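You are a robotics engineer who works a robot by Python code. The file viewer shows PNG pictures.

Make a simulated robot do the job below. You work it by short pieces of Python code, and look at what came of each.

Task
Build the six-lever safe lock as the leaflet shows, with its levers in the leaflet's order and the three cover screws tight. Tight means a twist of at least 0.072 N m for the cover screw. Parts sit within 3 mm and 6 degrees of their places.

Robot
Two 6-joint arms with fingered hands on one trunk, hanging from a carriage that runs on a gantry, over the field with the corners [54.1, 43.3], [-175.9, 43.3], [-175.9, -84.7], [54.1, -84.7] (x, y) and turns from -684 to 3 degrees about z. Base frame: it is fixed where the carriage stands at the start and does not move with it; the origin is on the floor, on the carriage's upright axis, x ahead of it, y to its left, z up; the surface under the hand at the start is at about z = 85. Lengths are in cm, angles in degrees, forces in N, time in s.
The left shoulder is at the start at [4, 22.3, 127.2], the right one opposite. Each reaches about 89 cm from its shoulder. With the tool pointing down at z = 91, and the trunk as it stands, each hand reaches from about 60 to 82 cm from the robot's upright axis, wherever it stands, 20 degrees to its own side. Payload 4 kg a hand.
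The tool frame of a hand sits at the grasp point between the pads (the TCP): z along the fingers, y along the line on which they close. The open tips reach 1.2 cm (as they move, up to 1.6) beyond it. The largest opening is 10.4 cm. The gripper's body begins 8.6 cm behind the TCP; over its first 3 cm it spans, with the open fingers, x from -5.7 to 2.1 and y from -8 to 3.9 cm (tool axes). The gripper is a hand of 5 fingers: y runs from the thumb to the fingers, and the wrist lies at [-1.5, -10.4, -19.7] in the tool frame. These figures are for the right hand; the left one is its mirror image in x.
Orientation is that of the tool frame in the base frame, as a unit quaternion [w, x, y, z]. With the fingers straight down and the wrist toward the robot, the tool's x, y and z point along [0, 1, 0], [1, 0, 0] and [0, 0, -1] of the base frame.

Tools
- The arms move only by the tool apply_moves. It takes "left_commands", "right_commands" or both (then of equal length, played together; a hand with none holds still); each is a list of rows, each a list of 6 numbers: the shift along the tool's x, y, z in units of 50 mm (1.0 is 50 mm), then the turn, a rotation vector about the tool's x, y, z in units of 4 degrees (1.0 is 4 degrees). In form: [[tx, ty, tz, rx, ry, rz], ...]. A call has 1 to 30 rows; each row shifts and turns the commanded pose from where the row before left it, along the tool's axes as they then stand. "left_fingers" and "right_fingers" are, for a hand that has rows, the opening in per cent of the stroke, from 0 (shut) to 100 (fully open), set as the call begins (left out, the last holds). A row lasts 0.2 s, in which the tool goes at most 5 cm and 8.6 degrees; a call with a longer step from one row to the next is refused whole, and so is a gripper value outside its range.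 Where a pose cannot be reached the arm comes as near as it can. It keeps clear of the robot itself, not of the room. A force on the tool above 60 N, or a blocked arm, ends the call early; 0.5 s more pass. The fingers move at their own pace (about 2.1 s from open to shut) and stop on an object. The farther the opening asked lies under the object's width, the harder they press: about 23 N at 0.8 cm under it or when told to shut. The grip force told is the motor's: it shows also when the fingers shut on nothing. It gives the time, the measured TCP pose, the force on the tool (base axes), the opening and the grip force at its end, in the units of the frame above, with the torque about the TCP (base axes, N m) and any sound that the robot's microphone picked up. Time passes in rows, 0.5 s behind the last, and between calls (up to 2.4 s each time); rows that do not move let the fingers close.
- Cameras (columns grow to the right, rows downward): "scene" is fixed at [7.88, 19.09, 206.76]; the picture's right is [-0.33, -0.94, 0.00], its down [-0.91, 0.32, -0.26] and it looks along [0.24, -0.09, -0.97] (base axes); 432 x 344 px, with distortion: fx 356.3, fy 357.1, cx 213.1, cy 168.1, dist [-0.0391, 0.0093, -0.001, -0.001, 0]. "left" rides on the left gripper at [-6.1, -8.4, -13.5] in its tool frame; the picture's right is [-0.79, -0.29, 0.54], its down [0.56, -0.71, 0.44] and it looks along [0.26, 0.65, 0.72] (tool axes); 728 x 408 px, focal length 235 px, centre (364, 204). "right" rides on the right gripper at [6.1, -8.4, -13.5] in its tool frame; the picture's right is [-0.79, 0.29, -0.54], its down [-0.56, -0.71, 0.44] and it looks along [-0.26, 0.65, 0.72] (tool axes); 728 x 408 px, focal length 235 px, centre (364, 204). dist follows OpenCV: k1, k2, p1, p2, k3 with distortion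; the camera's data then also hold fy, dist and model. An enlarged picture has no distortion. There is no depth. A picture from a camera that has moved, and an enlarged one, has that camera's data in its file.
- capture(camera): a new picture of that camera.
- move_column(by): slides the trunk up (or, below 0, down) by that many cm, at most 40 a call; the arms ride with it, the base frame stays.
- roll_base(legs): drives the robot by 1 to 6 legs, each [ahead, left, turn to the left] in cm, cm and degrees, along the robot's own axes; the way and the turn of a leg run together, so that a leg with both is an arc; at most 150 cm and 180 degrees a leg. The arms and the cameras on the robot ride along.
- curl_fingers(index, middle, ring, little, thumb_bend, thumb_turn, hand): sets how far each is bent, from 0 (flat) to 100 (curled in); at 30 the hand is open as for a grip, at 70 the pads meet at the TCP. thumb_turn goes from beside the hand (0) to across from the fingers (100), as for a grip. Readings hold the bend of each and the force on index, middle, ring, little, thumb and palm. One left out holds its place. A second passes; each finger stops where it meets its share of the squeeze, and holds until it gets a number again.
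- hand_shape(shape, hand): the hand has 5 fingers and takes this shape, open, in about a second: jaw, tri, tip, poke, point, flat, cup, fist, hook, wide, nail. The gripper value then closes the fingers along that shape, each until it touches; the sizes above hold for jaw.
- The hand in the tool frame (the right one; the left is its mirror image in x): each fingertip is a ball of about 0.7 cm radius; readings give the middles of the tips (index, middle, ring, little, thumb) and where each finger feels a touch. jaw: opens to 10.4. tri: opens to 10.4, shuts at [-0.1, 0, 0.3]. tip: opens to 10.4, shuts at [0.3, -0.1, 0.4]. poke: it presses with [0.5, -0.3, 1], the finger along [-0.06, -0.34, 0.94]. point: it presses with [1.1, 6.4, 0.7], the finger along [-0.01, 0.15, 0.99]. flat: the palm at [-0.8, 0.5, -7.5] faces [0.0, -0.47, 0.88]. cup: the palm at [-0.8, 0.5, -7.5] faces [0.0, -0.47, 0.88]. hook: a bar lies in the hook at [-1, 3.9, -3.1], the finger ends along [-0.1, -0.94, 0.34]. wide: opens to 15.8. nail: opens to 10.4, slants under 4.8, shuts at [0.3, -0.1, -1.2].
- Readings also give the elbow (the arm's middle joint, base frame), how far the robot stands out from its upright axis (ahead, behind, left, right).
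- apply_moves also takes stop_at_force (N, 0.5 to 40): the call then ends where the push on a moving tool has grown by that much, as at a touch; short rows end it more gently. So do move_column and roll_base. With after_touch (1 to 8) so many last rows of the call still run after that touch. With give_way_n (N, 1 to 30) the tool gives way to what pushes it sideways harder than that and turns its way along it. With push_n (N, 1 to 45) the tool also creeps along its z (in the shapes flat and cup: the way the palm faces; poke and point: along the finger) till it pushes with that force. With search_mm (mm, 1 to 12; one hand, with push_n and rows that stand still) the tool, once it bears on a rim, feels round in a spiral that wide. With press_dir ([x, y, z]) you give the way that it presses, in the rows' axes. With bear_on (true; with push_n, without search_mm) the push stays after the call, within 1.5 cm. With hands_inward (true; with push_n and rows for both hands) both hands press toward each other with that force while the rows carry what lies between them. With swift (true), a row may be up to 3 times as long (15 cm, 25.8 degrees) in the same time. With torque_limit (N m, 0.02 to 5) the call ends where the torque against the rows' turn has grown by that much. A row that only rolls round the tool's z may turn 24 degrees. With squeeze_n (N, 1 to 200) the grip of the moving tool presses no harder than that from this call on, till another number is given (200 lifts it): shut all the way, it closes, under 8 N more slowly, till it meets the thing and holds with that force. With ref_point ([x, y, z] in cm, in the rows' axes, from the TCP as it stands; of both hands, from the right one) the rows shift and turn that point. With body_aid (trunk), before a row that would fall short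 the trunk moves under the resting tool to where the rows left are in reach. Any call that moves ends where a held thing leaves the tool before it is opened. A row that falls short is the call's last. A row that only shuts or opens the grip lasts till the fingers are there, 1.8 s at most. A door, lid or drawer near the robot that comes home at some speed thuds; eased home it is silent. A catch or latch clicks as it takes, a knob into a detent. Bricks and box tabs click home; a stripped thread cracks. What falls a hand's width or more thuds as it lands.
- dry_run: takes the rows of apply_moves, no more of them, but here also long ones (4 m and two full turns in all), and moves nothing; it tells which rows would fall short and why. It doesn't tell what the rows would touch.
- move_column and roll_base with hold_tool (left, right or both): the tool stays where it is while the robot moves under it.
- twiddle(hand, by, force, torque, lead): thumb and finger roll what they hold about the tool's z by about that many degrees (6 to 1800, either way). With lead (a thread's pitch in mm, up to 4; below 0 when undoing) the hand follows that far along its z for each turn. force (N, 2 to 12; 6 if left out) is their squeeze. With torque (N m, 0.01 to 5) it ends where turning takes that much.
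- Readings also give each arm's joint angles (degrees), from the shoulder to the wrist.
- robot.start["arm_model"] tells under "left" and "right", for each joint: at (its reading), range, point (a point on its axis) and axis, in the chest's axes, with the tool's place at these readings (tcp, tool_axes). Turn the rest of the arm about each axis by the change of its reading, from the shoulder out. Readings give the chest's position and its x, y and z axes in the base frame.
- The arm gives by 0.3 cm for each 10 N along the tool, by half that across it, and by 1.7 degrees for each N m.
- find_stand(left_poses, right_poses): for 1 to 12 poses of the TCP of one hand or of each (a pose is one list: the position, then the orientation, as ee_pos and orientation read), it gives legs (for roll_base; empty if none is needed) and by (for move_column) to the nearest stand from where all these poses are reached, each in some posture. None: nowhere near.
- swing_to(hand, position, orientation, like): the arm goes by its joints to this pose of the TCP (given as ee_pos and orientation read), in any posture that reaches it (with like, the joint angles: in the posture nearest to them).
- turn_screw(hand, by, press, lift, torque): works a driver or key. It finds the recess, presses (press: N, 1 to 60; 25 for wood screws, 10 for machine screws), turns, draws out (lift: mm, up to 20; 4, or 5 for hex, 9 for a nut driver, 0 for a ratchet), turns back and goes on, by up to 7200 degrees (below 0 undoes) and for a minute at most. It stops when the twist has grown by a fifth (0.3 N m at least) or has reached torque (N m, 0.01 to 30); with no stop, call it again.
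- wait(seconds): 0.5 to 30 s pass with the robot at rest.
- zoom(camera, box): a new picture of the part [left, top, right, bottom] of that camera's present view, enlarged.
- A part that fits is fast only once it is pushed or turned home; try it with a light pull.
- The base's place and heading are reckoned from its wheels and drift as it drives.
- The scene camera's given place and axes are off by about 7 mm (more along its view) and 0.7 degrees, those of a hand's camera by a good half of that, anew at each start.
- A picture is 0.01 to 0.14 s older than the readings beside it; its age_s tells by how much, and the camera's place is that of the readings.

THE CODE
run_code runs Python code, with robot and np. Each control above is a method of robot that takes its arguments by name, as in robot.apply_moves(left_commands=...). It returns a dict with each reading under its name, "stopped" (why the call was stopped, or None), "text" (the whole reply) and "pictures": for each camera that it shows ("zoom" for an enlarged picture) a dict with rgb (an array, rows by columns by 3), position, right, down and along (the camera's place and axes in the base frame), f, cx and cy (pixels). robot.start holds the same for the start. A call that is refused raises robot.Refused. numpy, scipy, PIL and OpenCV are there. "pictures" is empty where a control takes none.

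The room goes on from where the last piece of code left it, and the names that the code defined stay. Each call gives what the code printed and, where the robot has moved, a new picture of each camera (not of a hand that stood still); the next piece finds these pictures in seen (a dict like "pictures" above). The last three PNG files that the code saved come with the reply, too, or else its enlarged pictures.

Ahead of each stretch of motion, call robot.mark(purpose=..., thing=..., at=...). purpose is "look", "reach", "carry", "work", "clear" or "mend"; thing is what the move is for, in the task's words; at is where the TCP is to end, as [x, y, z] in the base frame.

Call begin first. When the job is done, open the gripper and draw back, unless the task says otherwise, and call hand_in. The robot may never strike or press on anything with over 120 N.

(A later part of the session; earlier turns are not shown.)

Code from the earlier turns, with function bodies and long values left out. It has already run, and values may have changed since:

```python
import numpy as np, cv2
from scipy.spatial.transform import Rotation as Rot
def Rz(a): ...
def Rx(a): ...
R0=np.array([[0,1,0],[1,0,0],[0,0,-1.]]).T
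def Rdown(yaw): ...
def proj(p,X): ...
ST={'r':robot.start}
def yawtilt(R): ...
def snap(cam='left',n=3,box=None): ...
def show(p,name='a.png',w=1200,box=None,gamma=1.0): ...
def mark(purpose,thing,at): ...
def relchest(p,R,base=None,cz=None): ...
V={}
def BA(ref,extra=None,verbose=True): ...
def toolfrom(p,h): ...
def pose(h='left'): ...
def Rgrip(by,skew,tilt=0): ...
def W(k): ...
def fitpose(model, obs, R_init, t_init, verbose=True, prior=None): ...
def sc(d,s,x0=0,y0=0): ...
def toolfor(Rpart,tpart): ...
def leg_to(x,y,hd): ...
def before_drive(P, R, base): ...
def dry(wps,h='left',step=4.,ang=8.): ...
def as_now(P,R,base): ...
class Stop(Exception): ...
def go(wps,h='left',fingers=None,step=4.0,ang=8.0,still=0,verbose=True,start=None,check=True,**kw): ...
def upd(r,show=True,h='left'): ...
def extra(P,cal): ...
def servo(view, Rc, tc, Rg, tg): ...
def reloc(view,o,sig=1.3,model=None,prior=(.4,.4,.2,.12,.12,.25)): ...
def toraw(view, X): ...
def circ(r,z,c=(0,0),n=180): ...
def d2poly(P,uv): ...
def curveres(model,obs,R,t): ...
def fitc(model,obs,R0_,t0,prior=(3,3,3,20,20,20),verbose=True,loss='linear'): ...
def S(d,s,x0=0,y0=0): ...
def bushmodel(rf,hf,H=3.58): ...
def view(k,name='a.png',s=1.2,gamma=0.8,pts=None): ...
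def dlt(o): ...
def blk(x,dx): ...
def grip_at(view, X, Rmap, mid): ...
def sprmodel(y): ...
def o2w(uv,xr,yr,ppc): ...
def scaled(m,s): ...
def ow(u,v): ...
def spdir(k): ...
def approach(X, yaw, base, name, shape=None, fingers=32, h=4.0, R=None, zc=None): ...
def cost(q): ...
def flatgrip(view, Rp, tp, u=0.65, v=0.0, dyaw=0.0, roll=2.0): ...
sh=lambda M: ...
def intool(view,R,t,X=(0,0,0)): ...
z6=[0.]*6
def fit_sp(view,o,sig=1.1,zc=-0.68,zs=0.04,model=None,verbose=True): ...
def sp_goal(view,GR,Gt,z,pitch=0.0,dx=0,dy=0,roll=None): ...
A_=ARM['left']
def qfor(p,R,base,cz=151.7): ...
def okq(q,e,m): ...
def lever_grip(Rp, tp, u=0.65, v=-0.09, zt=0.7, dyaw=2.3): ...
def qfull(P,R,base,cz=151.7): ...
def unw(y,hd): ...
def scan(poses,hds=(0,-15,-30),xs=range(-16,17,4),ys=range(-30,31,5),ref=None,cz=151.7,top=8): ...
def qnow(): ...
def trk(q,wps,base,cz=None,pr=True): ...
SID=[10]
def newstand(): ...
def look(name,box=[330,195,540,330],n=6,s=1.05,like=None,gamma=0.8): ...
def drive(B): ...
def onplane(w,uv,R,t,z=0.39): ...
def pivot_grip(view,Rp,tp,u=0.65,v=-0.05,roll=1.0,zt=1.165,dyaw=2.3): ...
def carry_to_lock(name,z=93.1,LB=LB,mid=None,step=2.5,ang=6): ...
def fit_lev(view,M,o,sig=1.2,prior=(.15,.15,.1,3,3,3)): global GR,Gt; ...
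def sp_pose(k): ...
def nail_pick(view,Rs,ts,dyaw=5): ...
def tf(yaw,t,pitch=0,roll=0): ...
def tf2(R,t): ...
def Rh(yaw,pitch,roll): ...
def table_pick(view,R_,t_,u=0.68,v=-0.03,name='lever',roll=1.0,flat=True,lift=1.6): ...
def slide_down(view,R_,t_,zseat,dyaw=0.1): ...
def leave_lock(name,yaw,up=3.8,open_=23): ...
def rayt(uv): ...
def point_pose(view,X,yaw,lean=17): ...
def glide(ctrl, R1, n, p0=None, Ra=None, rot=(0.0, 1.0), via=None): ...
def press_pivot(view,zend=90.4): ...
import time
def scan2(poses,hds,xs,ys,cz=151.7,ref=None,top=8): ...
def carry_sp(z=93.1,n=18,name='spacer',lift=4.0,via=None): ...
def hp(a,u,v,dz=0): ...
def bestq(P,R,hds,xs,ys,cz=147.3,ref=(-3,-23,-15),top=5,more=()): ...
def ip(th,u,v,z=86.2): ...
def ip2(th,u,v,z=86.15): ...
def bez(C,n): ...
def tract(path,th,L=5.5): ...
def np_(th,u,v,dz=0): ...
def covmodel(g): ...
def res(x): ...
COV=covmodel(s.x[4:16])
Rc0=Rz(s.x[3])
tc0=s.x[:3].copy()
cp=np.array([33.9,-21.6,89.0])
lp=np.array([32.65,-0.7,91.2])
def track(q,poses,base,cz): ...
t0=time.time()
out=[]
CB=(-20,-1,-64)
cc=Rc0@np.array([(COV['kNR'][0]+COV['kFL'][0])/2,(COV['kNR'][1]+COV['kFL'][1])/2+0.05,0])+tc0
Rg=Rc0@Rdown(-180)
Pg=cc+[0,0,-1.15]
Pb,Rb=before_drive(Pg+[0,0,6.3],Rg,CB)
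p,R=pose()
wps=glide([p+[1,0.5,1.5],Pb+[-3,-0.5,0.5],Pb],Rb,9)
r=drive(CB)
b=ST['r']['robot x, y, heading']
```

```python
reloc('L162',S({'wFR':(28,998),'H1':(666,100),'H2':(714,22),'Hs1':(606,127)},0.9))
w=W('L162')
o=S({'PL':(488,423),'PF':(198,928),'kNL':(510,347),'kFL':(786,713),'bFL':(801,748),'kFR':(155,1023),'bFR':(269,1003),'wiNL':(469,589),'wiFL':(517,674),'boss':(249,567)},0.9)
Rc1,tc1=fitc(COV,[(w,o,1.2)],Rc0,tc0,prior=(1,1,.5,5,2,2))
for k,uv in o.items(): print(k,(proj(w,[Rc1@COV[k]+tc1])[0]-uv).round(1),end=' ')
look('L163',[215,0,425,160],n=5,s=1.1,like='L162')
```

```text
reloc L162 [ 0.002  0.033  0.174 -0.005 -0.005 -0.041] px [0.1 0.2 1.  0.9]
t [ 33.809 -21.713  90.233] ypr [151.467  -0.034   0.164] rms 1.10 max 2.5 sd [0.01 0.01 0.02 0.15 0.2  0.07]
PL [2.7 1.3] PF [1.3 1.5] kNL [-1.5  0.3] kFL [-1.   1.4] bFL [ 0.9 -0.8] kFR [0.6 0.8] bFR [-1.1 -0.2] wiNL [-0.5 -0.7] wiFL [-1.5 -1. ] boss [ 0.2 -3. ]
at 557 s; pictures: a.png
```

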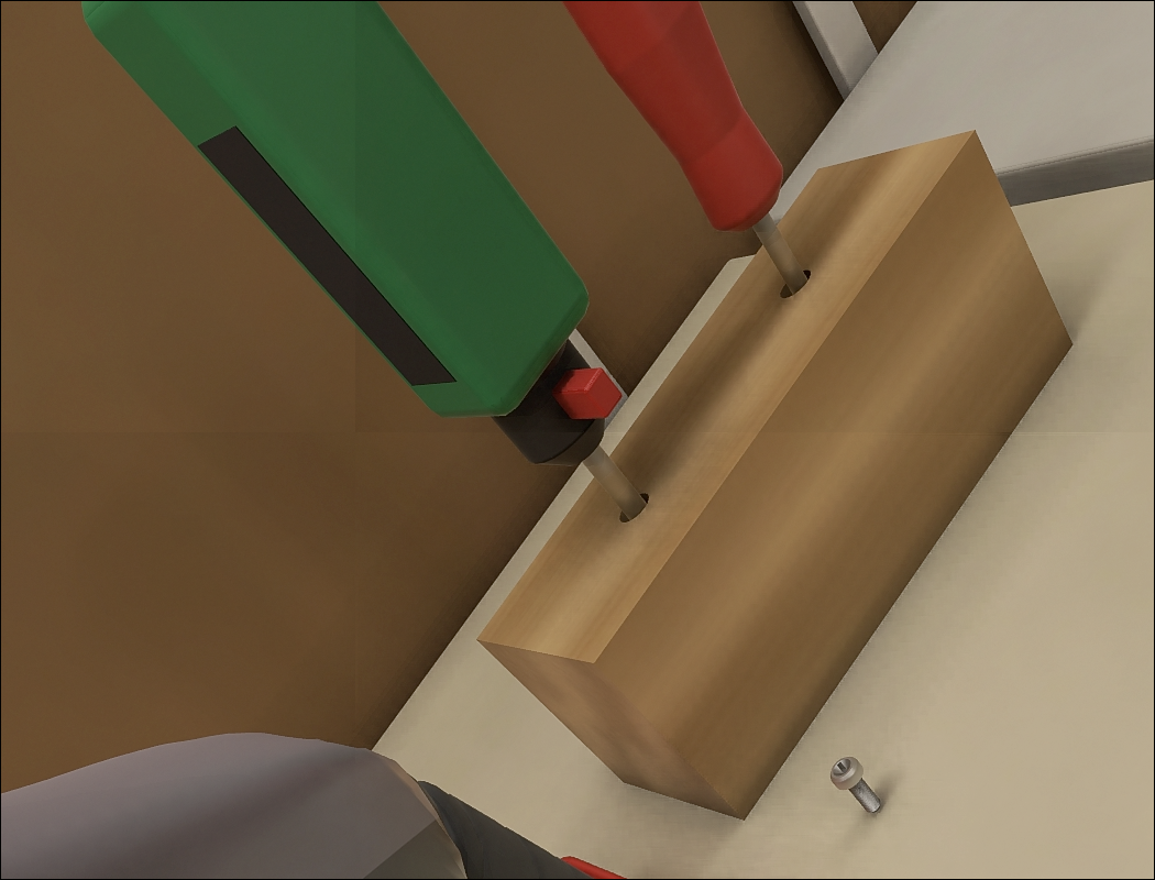

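```python
Rq=Rz(Rot.from_matrix(Rc1).as_euler('ZYX',degrees=True)[0])
CC=np.array([(COV['kNR'][0]+COV['kFL'][0])/2,(COV['kNR'][1]+COV['kFL'][1])/2+0.05,0])
Pg,Rg=grip_at('L162',Rq@CC+tc1,Rq@Rdown(-180),[0,-0.1,-1.05]); print(Pg)
r=go(glide([Pg+[0,0,4.2],Pg+[0,0,2.1]],Rg,6),ang=8.5)
look('L164',[300,100,620,408],n=4,s=0.9,like='L162')
```

```text
[ 33.959 -21.83   89.01 ]
t=558.4 stop=None pos=[33.86, -21.89, 91.02] ypr=[-28.6  -0.1  -0.1] F=[0.9, 0.6, 0.2] open=10.19 grip=0.1
  | stops so far: 1
at 558 s; pictures: scene, left, a.png
```

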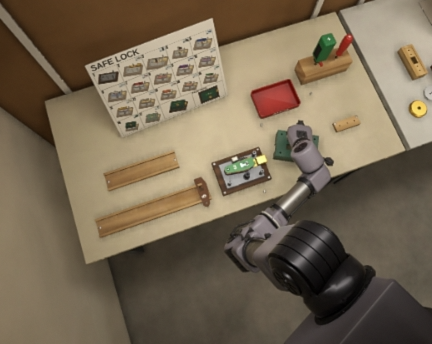

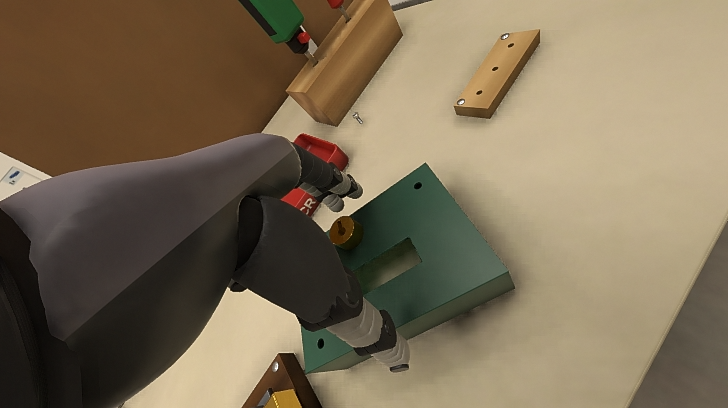

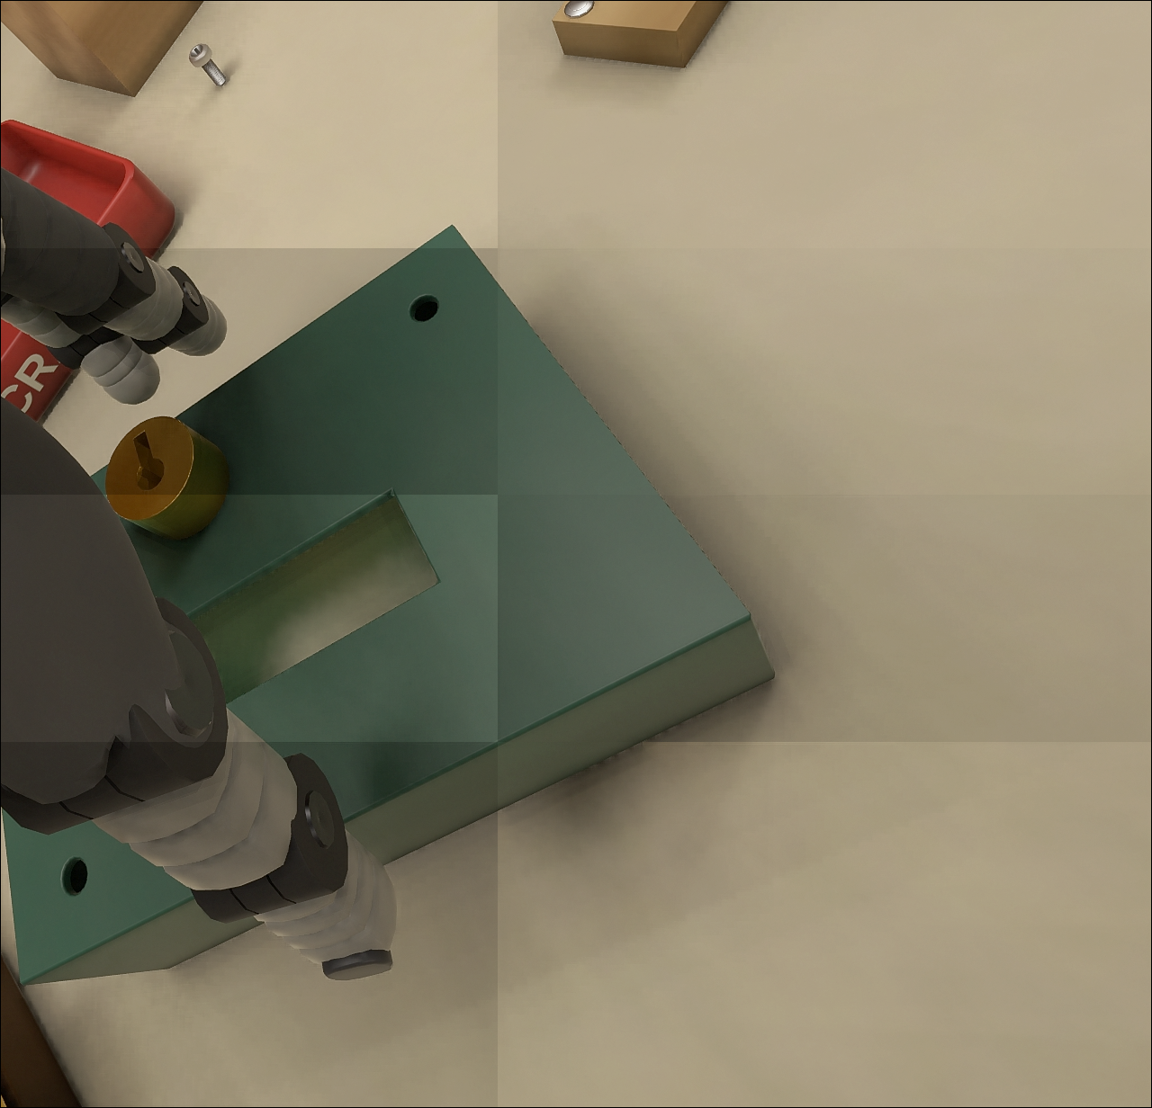

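```python
w=W('L164')
oc=S({'PL':(424,308),'PF':(75,876),'kNL':(452,225),'kFL':(750,613),'bFL':(775,678),'kFR':(22,985),'bFR':(167,968),'wiNL':(391,489),'wiFL':(441,581),'boss':(150,471)},0.9)
Rc1,tc1=fitc(COV,[(w,oc,1.2)],Rc1,tc1,prior=(1,1,.5,5,2,2))
t,Rr=intool('L164',Rc1,tc1,CC); print(t,Rot.from_matrix(R0@Rr).as_euler('ZYX',degrees=True))
Rq=Rz(Rot.from_matrix(Rc1).as_euler('ZYX',degrees=True)[0])
Pg,Rg=grip_at('L164',Rq@CC+tc1,Rq@Rdown(-180),[0,-0.1,-1.1]); print(Pg,pose()[0])
r=go([(Pg+[0,0,1.4],Rg,0.4),(Pg,Rg,0.4)],stop_at_force=3); print(r['left_finger forces'])
if not r['stopped']:
    r=upd(robot.apply_moves(left_commands=[z6]*6,left_fingers=0,squeeze_n=200)); print(r['left_fingertips'],r['left_finger forces'])
look('L165',[300,100,620,408],n=4,s=0.9,like='L164')
```

```text
t [ 33.895 -21.795  90.246] ypr [151.543   0.008  -0.144] rms 1.50 max 3.2 sd [0.01 0.01 0.02 0.12 0.18 0.07]
[0.059 0.007 1.033] [-179.854   -0.184   -0.073]
[ 34.047 -21.911  88.972] [ 33.921 -21.912  91.105]
t=560.0 stop=None pos=[34.0, -21.72, 89.03] ypr=[-28.5   0.3  -0.1] F=[0.5, -0.2, 1.2] open=10.18 grip=0.2
  | left_touch: [[-1.09, 4.8, -0.8], -, -, -, -]
  | stops so far: 1
[0.6, 0.0, 0.0, 0.1, 0.3, 0.0]
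t=561.5 stop=None pos=[33.97, -21.94, 89.13] ypr=[-28.5   0.2  -0.1] F=[-0.61, 0.39, 1.7] open=9.43 grip=23.1
  | left_touch: [[-1.13, 4.91, -0.72], [1.0, 4.83, 0.4], -, -, [0.02, -4.66, -0.65]]
  | stops so far: 1
[[-1.13, 5.61, 0.33], [1.02, 5.32, 0.46], [2.71, -0.72, -6.3], [4.15, -0.93, -6.8], [0.01, -5.29, 0.24]] [14.0, 11.6, 0.0, 0.0, 25.7, 0.0]
at 562 s; pictures: scene, left, a.png
```

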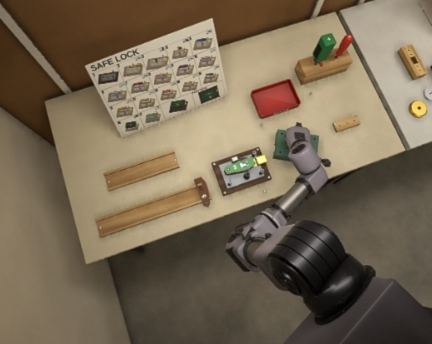

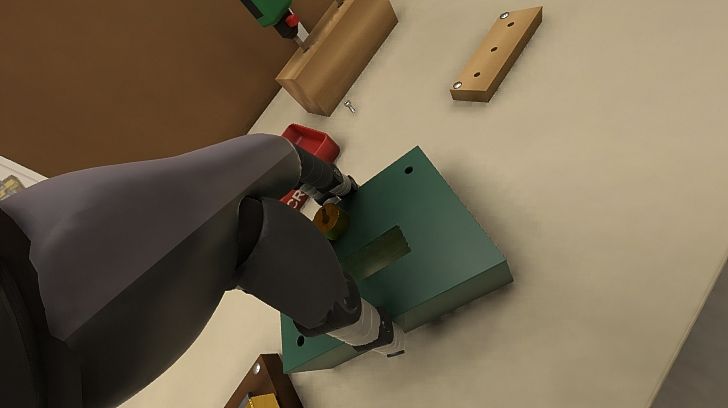

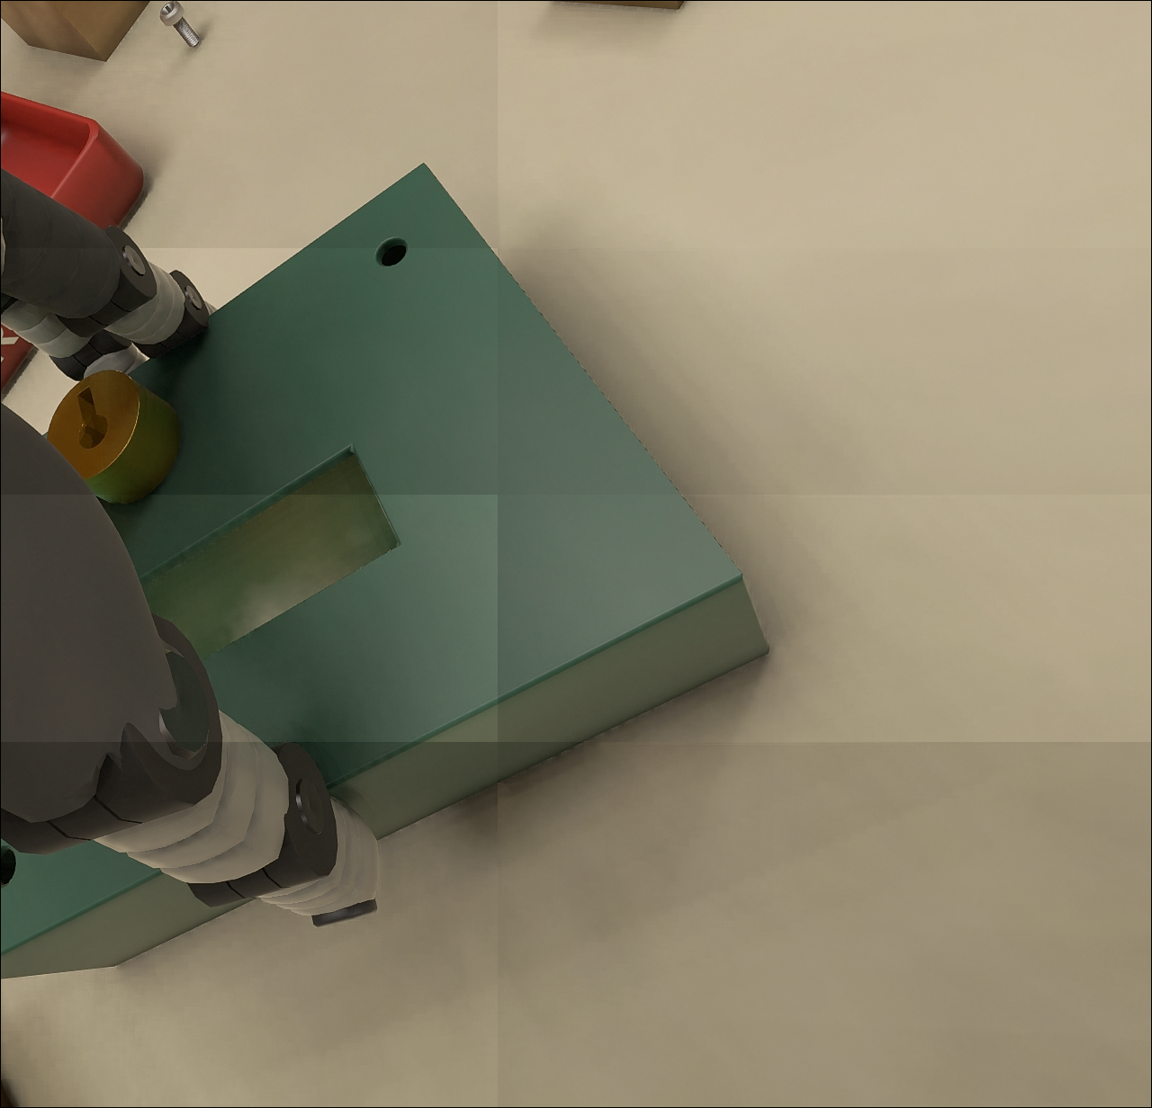

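```python
p,R=pose(); mark('carry','cover',[32.65,-0.7,91.2])
r=go([(p+[0,0,0.5],R,0.25),(p+[0,0,2.2],R,0.6)],still=2); print(r['left_fingertips'],r['left_finger forces'],r['left_wrist_torque'])
look('L166',[270,100,590,408],n=4,s=0.9,like='L164')
```

```text
t=563.1 stop=None pos=[33.97, -21.87, 91.28] ypr=[-28.2   0.3  -0.2] F=[0.14, 0.29, -2.29] open=9.47 grip=22.6
  | left_touch: [[-0.97, 4.89, 0.04], [0.95, 4.85, 0.38], -, -, [-0.02, -4.66, -0.67]]
  | stops so far: 1
[[-1.16, 5.5, 0.38], [1.02, 5.32, 0.46], [2.68, -0.53, -6.58], [4.31, -0.8, -7.02], [0.01, -5.29, 0.24]] [12.2, 12.2, 0.1, 0.0, 23.9, 0.0] [-0.03, -0.02, 0.0]
at 563 s; pictures: scene, left, a.png
```

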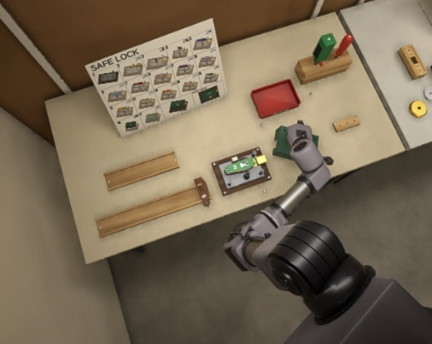

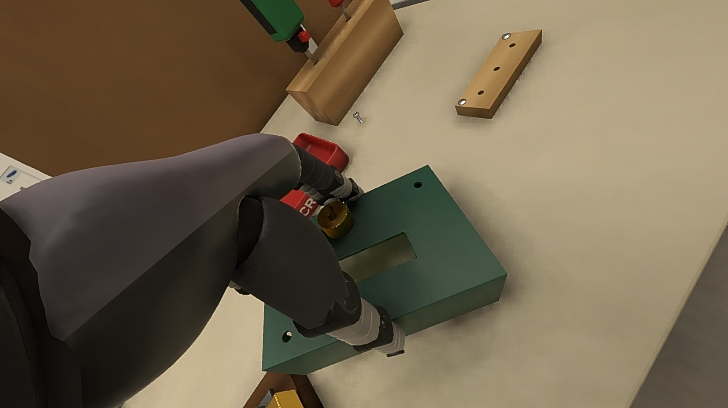

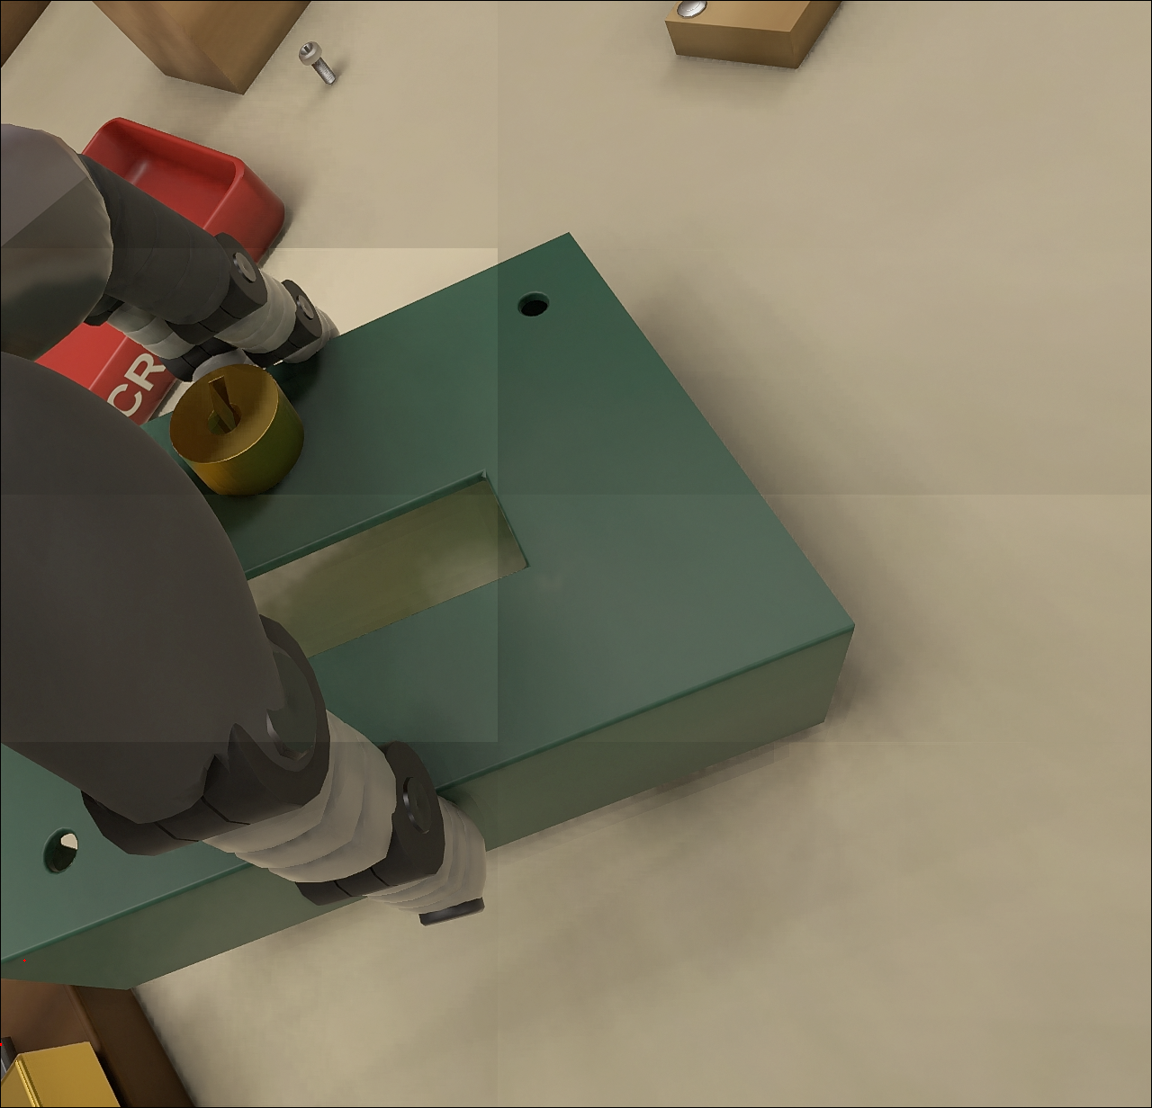

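```python
w=W('L166')
oc=S({'PL':(533,304),'PF':(61,851),'kNL':(569,232),'kFL':(854,625),'bFL':(824,721),'bFR':(131,989),'wiNL':(484,469),'wiFL':(530,566),'boss':(225,414)},0.9)
Rc2,tc2=fitc(COV,[(w,oc,1.2)],Rc1,tc1+[0,0,1.5],prior=(2,2,2,10,15,15))
t,Rr=intool('L166',Rc2,tc2,CC); print(t,Rot.from_matrix(R0@Rr).as_euler('ZYX',degrees=True))
for k in ('bNR','bNL','bFL','bFR'): print(k,(Rc2@COV[k]+tc2).round(2))
for X in ([COV['kNR'][0],CC[1]+1,0],[COV['kNR'][0],CC[1]-1,0],[COV['kFL'][0],CC[1],0]): print(intool('L166',Rc2,tc2,X)[0].round(2))
```

```text
t [ 33.948 -21.836  92.11 ] ypr [150.329  -2.656 -13.859] rms 1.12 max 2.8 sd [0.01 0.01 0.02 0.12 0.18 0.07]
[-0.125  0.086 -0.717] [178.881  -2.398 -14.011]
bNR [ 42.07 -17.02  88.99]
bNL [ 34.99 -29.13  85.53]
bFL [ 26.76 -24.45  85.97]
bFR [ 33.85 -12.33  89.43]
[-1.19  4.79 -0.28]
[ 0.75  4.85 -0.76]
[-0.03 -4.65 -0.92]
at 563 s; pictures: none, as the robot has not moved
```

```python
Rq=Rz(150.8); ctr=Rc2@CC+tc2
Pg,Rg=grip_at('L166',np.r_[ctr[:2]+0.0,90.24],Rq@Rdown(-180)@Rx(-2.2),[0,-0.05,-0.64]); print(Pg,yawtilt(Rg))
mark('mend','cover',Pg)
r=go([(Pg+[0,0,0.6],Rg,0.5),(Pg,Rg,0.2)],ang=1.5,stop_at_force=8); print(r['left_fingertips'],r['left_finger forces'])
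r=go([(Pg,Rg,0.2)],fingers=100,still=1); print(r['left_fingertips'],r['left_finger forces'])
look('L167',[270,100,590,408],n=4,s=0.9,like='L164')
```

```text
[ 34.077 -21.942  89.429] [-29.159  -2.193   0.002]
t=564.6 stop=None pos=[34.3, -22.05, 89.44] ypr=[-28.9  -2.3  -0.2] F=[0.9, 0.8, -0.3] open=9.36 grip=23.0
  | left_touch: [[-1.08, 4.94, -0.27], [0.99, 4.79, 0.41], -, -, [-0.09, -4.59, -0.59]]
  | stops so far: 1
[[-1.16, 5.5, 0.38], [1.02, 5.32, 0.46], [2.66, -0.42, -6.64], [4.28, -0.72, -7.02], [-0.03, -5.24, 0.35]] [11.5, 13.1, 0.1, 0.0, 24.4, 0.1]
t=565.5 stop=None pos=[34.06, -22.02, 89.34] ypr=[-29.5  -2.3  -0.3] F=[0.1, -0.6, 0.0] open=9.6 grip=0.1
  | left_touch: [[-1.11, 4.88, -0.26], -, -, -, [-0.04, -4.74, -0.62]]
  | stops so far: 1
[[-1.12, 5.72, 0.37], [1.02, 5.58, 0.45], [2.66, -0.42, -6.64], [4.28, -0.72, -7.02], [-0.06, -5.57, 0.25]] [0.8, 0.1, 0.0, 0.0, 0.4, 0.1]
at 566 s; pictures: scene, left, a.png
```

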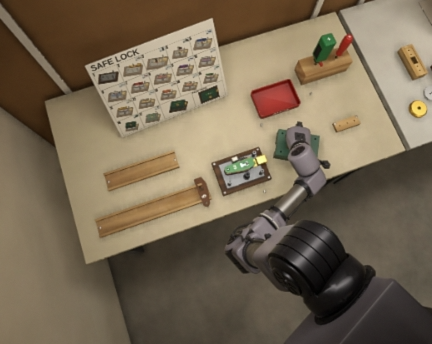

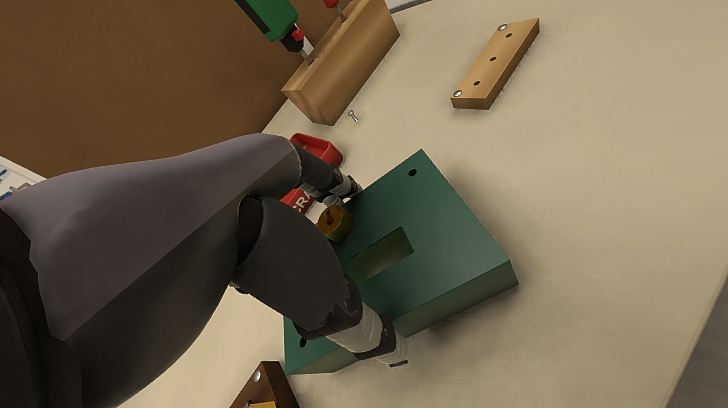

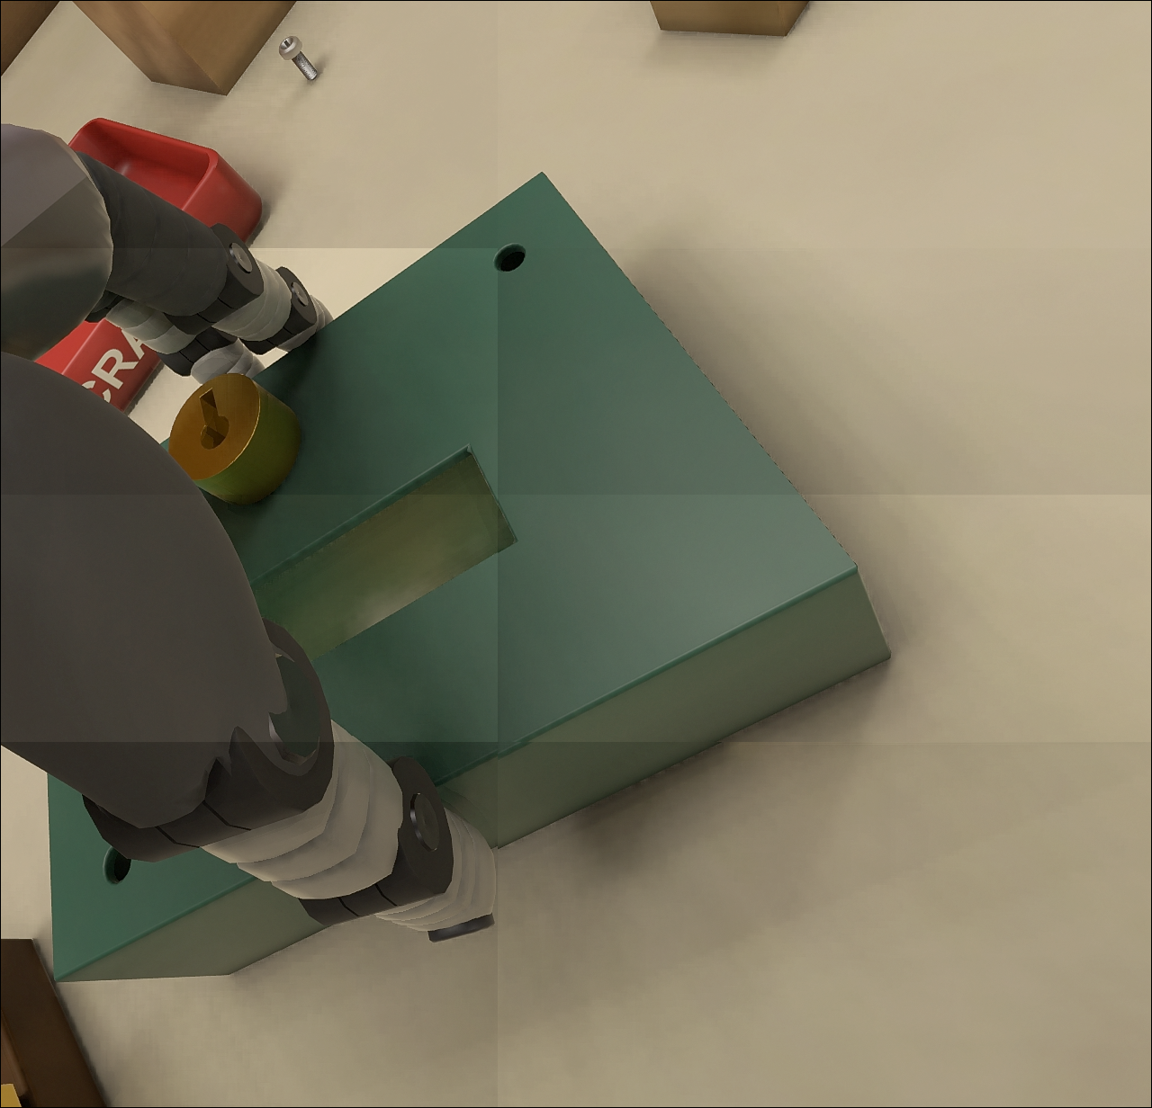

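```python
r=upd(robot.apply_moves(left_commands=[z6]*5,left_fingers=0,squeeze_n=17)); print(r['left_fingertips'],r['left_finger forces'])
p,R=pose(); mark('carry','cover',[32.65,-0.7,91.2])
r=go([(p+[0,0,0.5],R,0.25),(p+[0,0,2.0],R,0.5)],still=2); print(r['left_fingertips'],r['left_finger forces'],r['left_wrist_torque'])
look('L168',[270,100,590,408],n=4,s=0.9,like='L164')
```

```text
t=567.8 stop=None pos=[34.09, -22.03, 89.38] ypr=[-29.3  -2.7  -0.1] F=[-0.34, 0.18, 0.83] open=9.43 grip=17.4
  | left_touch: [[-1.11, 5.16, -0.19], [0.93, 4.99, 0.41], -, -, [-0.05, -4.45, -0.52]]
  | stops so far: 1
[[-1.13, 5.65, 0.43], [0.98, 5.42, 0.44], [2.65, -0.76, -6.28], [4.18, -0.84, -6.76], [0.04, -5.04, 0.31]] [10.6, 7.7, 0.0, 0.0, 17.9, 0.0]
t=569.9 stop=stopped in row 7 (left hand): the held thing left the tool; the commanded pose is now the measured one pos=[34.1, -22.03, 91.38] ypr=[-29.4  -2.3  -0.3] F=[-0.33, -0.22, -0.6] open=4.62 grip=0.0
  | stops so far: 1
  | stopped in row 7 (left hand): the held thing left the tool; the commanded pose is now the measured one
[[-1.02, 4.74, 0.37], [0.97, 3.2, 0.38], [2.6, -0.67, -5.47], [4.17, -0.84, -6.15], [0.04, -1.94, 0.26]] [0.1, 0.1, 0.0, 0.0, 0.0, 0.0] [-0.01, 0.0, -0.01]
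at 571 s; pictures: scene, left, a.png
```

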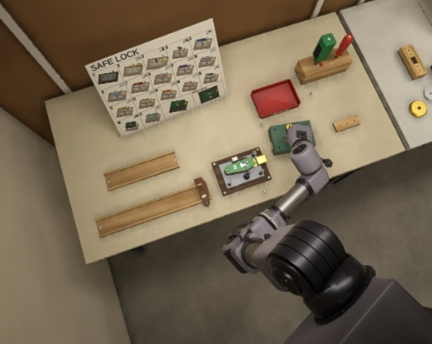

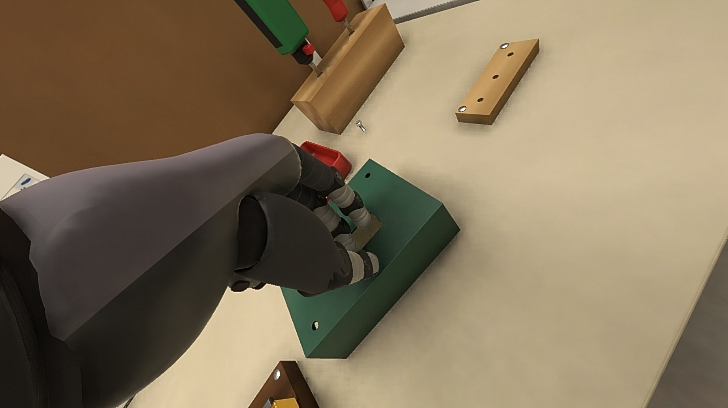

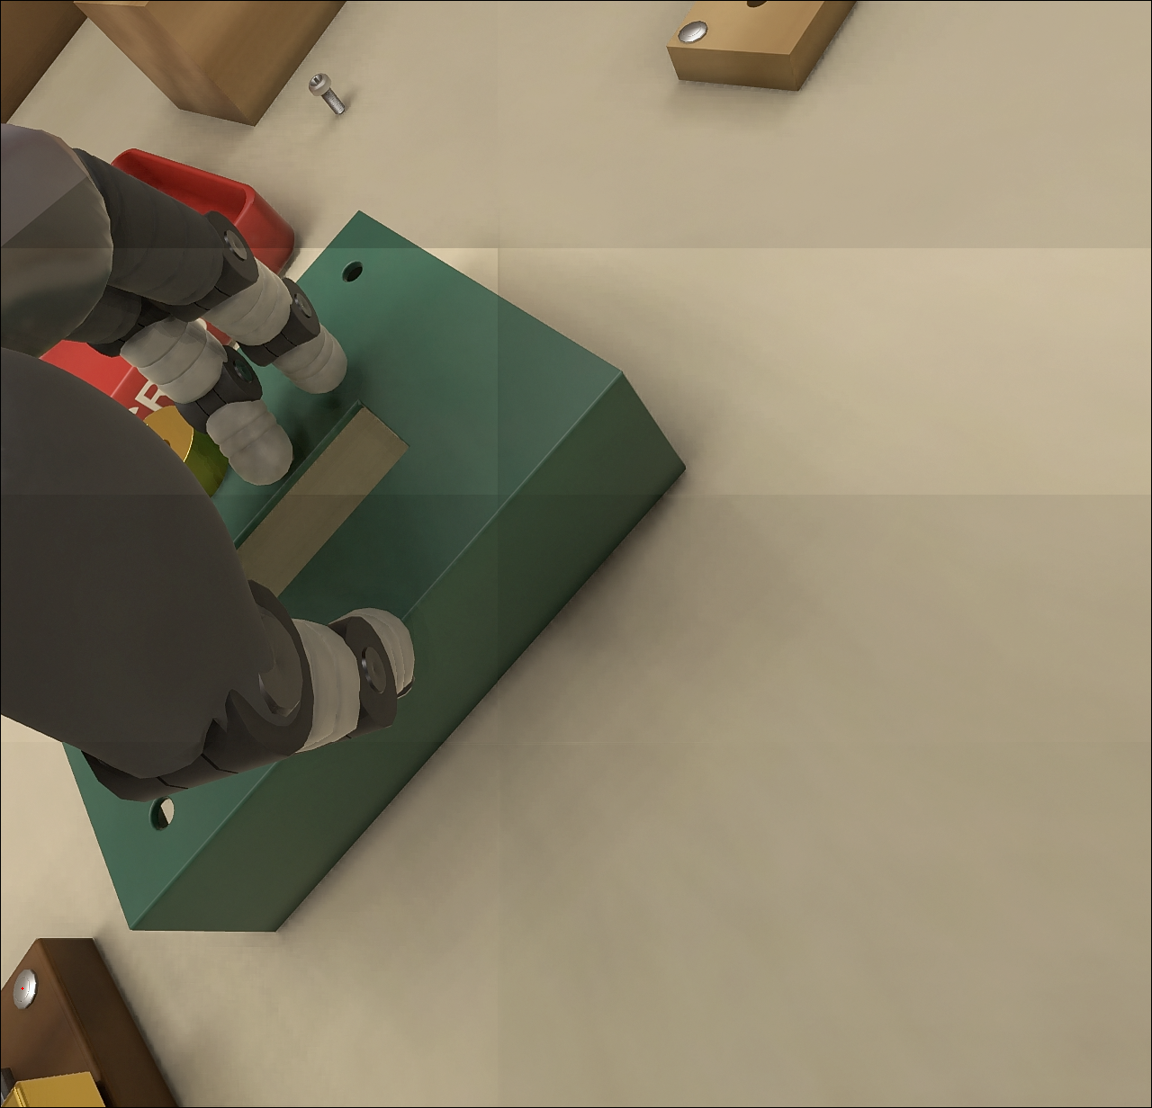

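```python
reloc('L168',S({'wFR':(24,988),'Hs1':(692,31)},0.9))
w=W('L168')
oc=S({'PL':(352,271),'PF':(162,814),'kNL':(359,210),'kFL':(622,372),'bFL':(686,467),'kFR':(131,930),'bFR':(276,931),'wiNL':(359,400),'wiFL':(410,446)},0.9)
Rc2,tc2=fitc(COV,[(w,oc,1.2)],Rz(171),tc1+[3,0,0],prior=(5,5,.5,20,3,3))
for k in ('bNR','bNL','bFL','bFR'): print(k,(Rc2@COV[k]+tc2).round(2))
V['S41']=snap('scene',4,box=[245,70,350,165]); V['S41']['stand']=SID[0]; show(V['S41'],'b.png',w=1100)
Rq=Rz(Rot.from_matrix(Rc2).as_euler('ZYX',degrees=True)[0]); Pq=Rq@[-2.4,-0.1,0]+tc2+[0,0,-0.3]
lq=np.array([30.3,-0.75,92.0])
print(track(qnow(),[(Pq+[0,0,2],Rq@Rdown(-180)),(Pq,Rq@Rdown(-180)),(Pq+[0,0,7],Rq@Rdown(-180)),((Pq+lq)/2+[0,0,7],Rdown(-95)),(lq+[0,0,5],Rdown(-180)),(lq,Rdown(-180))],b,147.3))
```

```text
reloc L168 [ 0.016  0.029  0.211 -0.016 -0.005  0.068] px [0.1 0.2]
t [ 37.672 -21.688  90.243] ypr [170.314   0.483  -0.085] rms 0.62 max 1.7 sd [0.01 0.01 0.02 0.19 0.22 0.14]
bNR [ 43.68 -15.32  85.51]
bNL [ 41.25 -29.57  85.49]
bFL [ 31.91 -27.98  85.41]
bFR [ 34.34 -13.73  85.44]
(21.55855592141497, np.float64(12.550978647531737), np.float64(20.657288765063164), [[-1.0, 14.0, 86.0, -18.0, -65.0, 63.0], [-1.0, 14.0, 82.0, -20.0, -62.0, 64.0], [-2.0, 16.0, 96.0, -15.0, -74.0, 60.0], [-42.0, 69.0, 113.0, 62.0, -22.0, -12.0], [-32.0, 67.0, 106.0, 97.0, -76.0, -112.0], [-23.0, 53.0, 97.0, 85.0, -86.0, -116.0]])
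at 571 s; pictures: b.png
```

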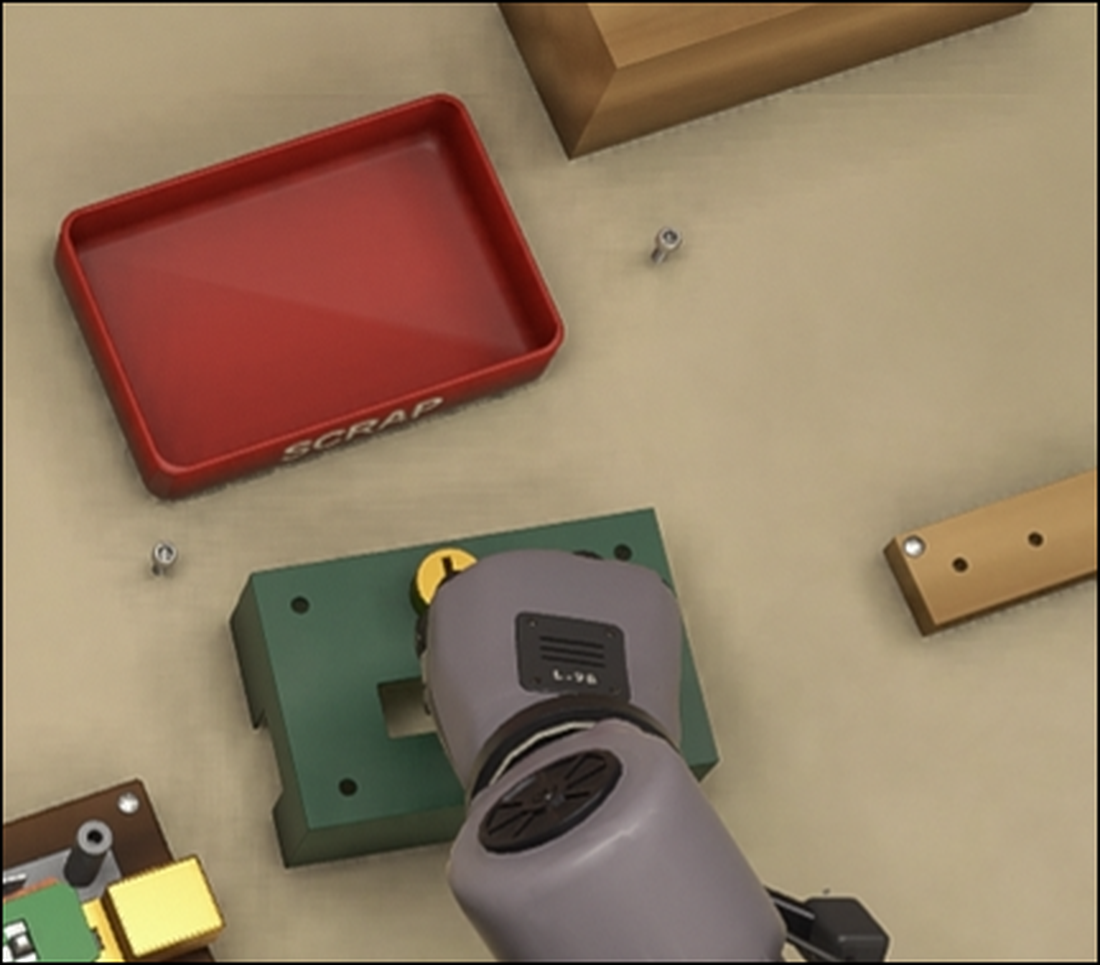

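```python
GC=np.array([-2.5,-0.08,0])
Pg,Rg=grip_at('L168',Rq@GC+tc2,Rq@Rdown(-180),[0,0,-0.35]); print(Pg,yawtilt(Rg))
p,R=pose(); mark('mend','cover',Pg)
wps=glide([p+[0,0,2.6],Pg+[-0.5,0,4.6],Pg+[0,0,3.6],Pg+[0,0,1.85]],Rg,10)
for P,R1,_ in wps: print(P.round(1),end=' ')
r=go(wps,fingers=48,ang=8.5); print(r['left_fingertips'],r['left_finger forces'])
look('L169',[270,100,590,408],n=4,s=0.9,like='L168')
```

```text
[ 40.133 -22.065  89.682] [-9.754  0.008  0.015]
[ 34.2 -21.9  91.7] [ 34.6 -21.9  92.4] [ 35.4 -21.9  93. ] [ 36.7 -22.   93.5] [ 38.1 -22.   93.6] [ 39.1 -22.   93.4] [ 39.8 -22.1  92.9] [ 40.  -22.1  92.3] [ 40.1 -22.1  91.8] [ 40.1 -22.1  91.5] t=573.8 stop=None pos=[40.05, -22.21, 91.67] ypr=[-9.8 -0.  -0.5] F=[0.0, -0.3, 0.0] open=4.92 grip=0.1
  | stops so far: 1
[[-0.78, 3.21, 0.45], [0.97, 3.2, 0.38], [2.6, -0.67, -5.47], [4.17, -0.84, -6.15], [-0.1, -3.33, 0.34]] [0.1, 0.0, 0.0, 0.0, 0.0, 0.0]
at 574 s; pictures: scene, left, a.png
```

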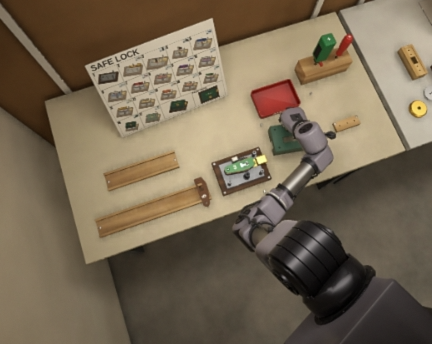

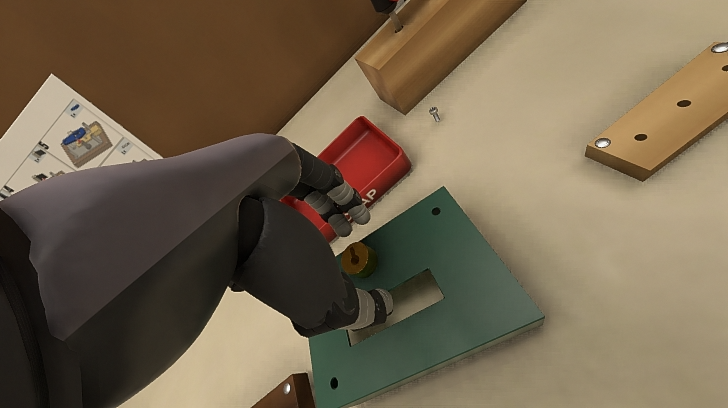

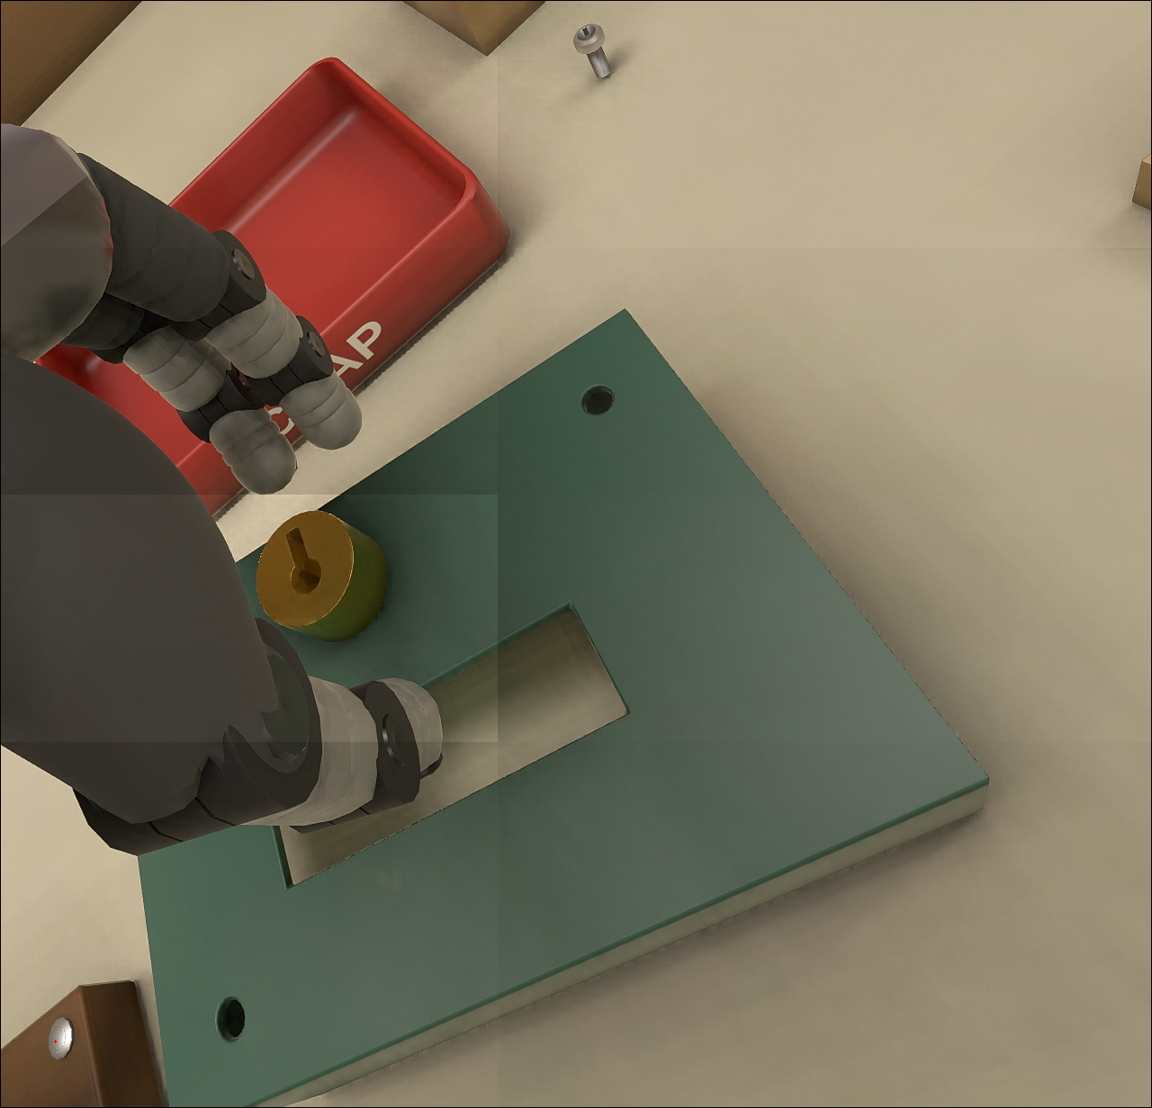

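```python
w=W('L169')
oc=S({'PL':(598,400),'PF':(230,1019),'kNL':(625,309),'kFL':(989,778),'wiNL':(572,603),'wiFL':(631,713),'wiFR':(286,889),'boss':(305,573)},0.9)
Rc2,tc2=fitc(COV,[(w,oc,1.2)],Rc2,tc2,prior=(1,1,.5,5,2,2))
for k in ('wiNL','wiFL','wiFR'): print(k,onplane(w,oc[k],Rc2,tc2,0))
Rq=Rz(Rot.from_matrix(Rc2).as_euler('ZYX',degrees=True)[0])
Pg,Rg=grip_at('L169',Rq@np.array([0.80,-0.08,0])+tc2,Rq@Rdown(-180),[-0.05,-3.33,-0.36]); print(Pg,pose()[0])
r=go([(Pg+[0,0,1.5],Rg,0.3),(Pg,Rg,0.3)],stop_at_force=3); print(r['left_finger forces'])
look('L170',[270,100,590,408],n=4,s=0.9,like='L168')
```

```text
t [ 37.797 -21.731  90.135] ypr [170.471   0.45   -0.261] rms 1.60 max 4.2 sd [0.01 0.01 0.02 0.34 0.65 0.08]
wiNL [[-0.1   3.38  0.  ]]
wiFL [[1.95 3.38 0.  ]]
wiFR [[ 1.91 -3.87  0.  ]]
[ 40.298 -22.05   89.564] [ 40.172 -22.156  91.569]
t=575.6 stop=None pos=[40.32, -22.13, 89.61] ypr=[-9.3 -0.1  0.2] F=[-0.2, -0.5, -0.2] open=4.92 grip=0.1
  | stops so far: 1
[0.0, 0.1, 0.0, 0.1, 0.0, 0.0]
at 576 s; pictures: scene, left, a.png
```

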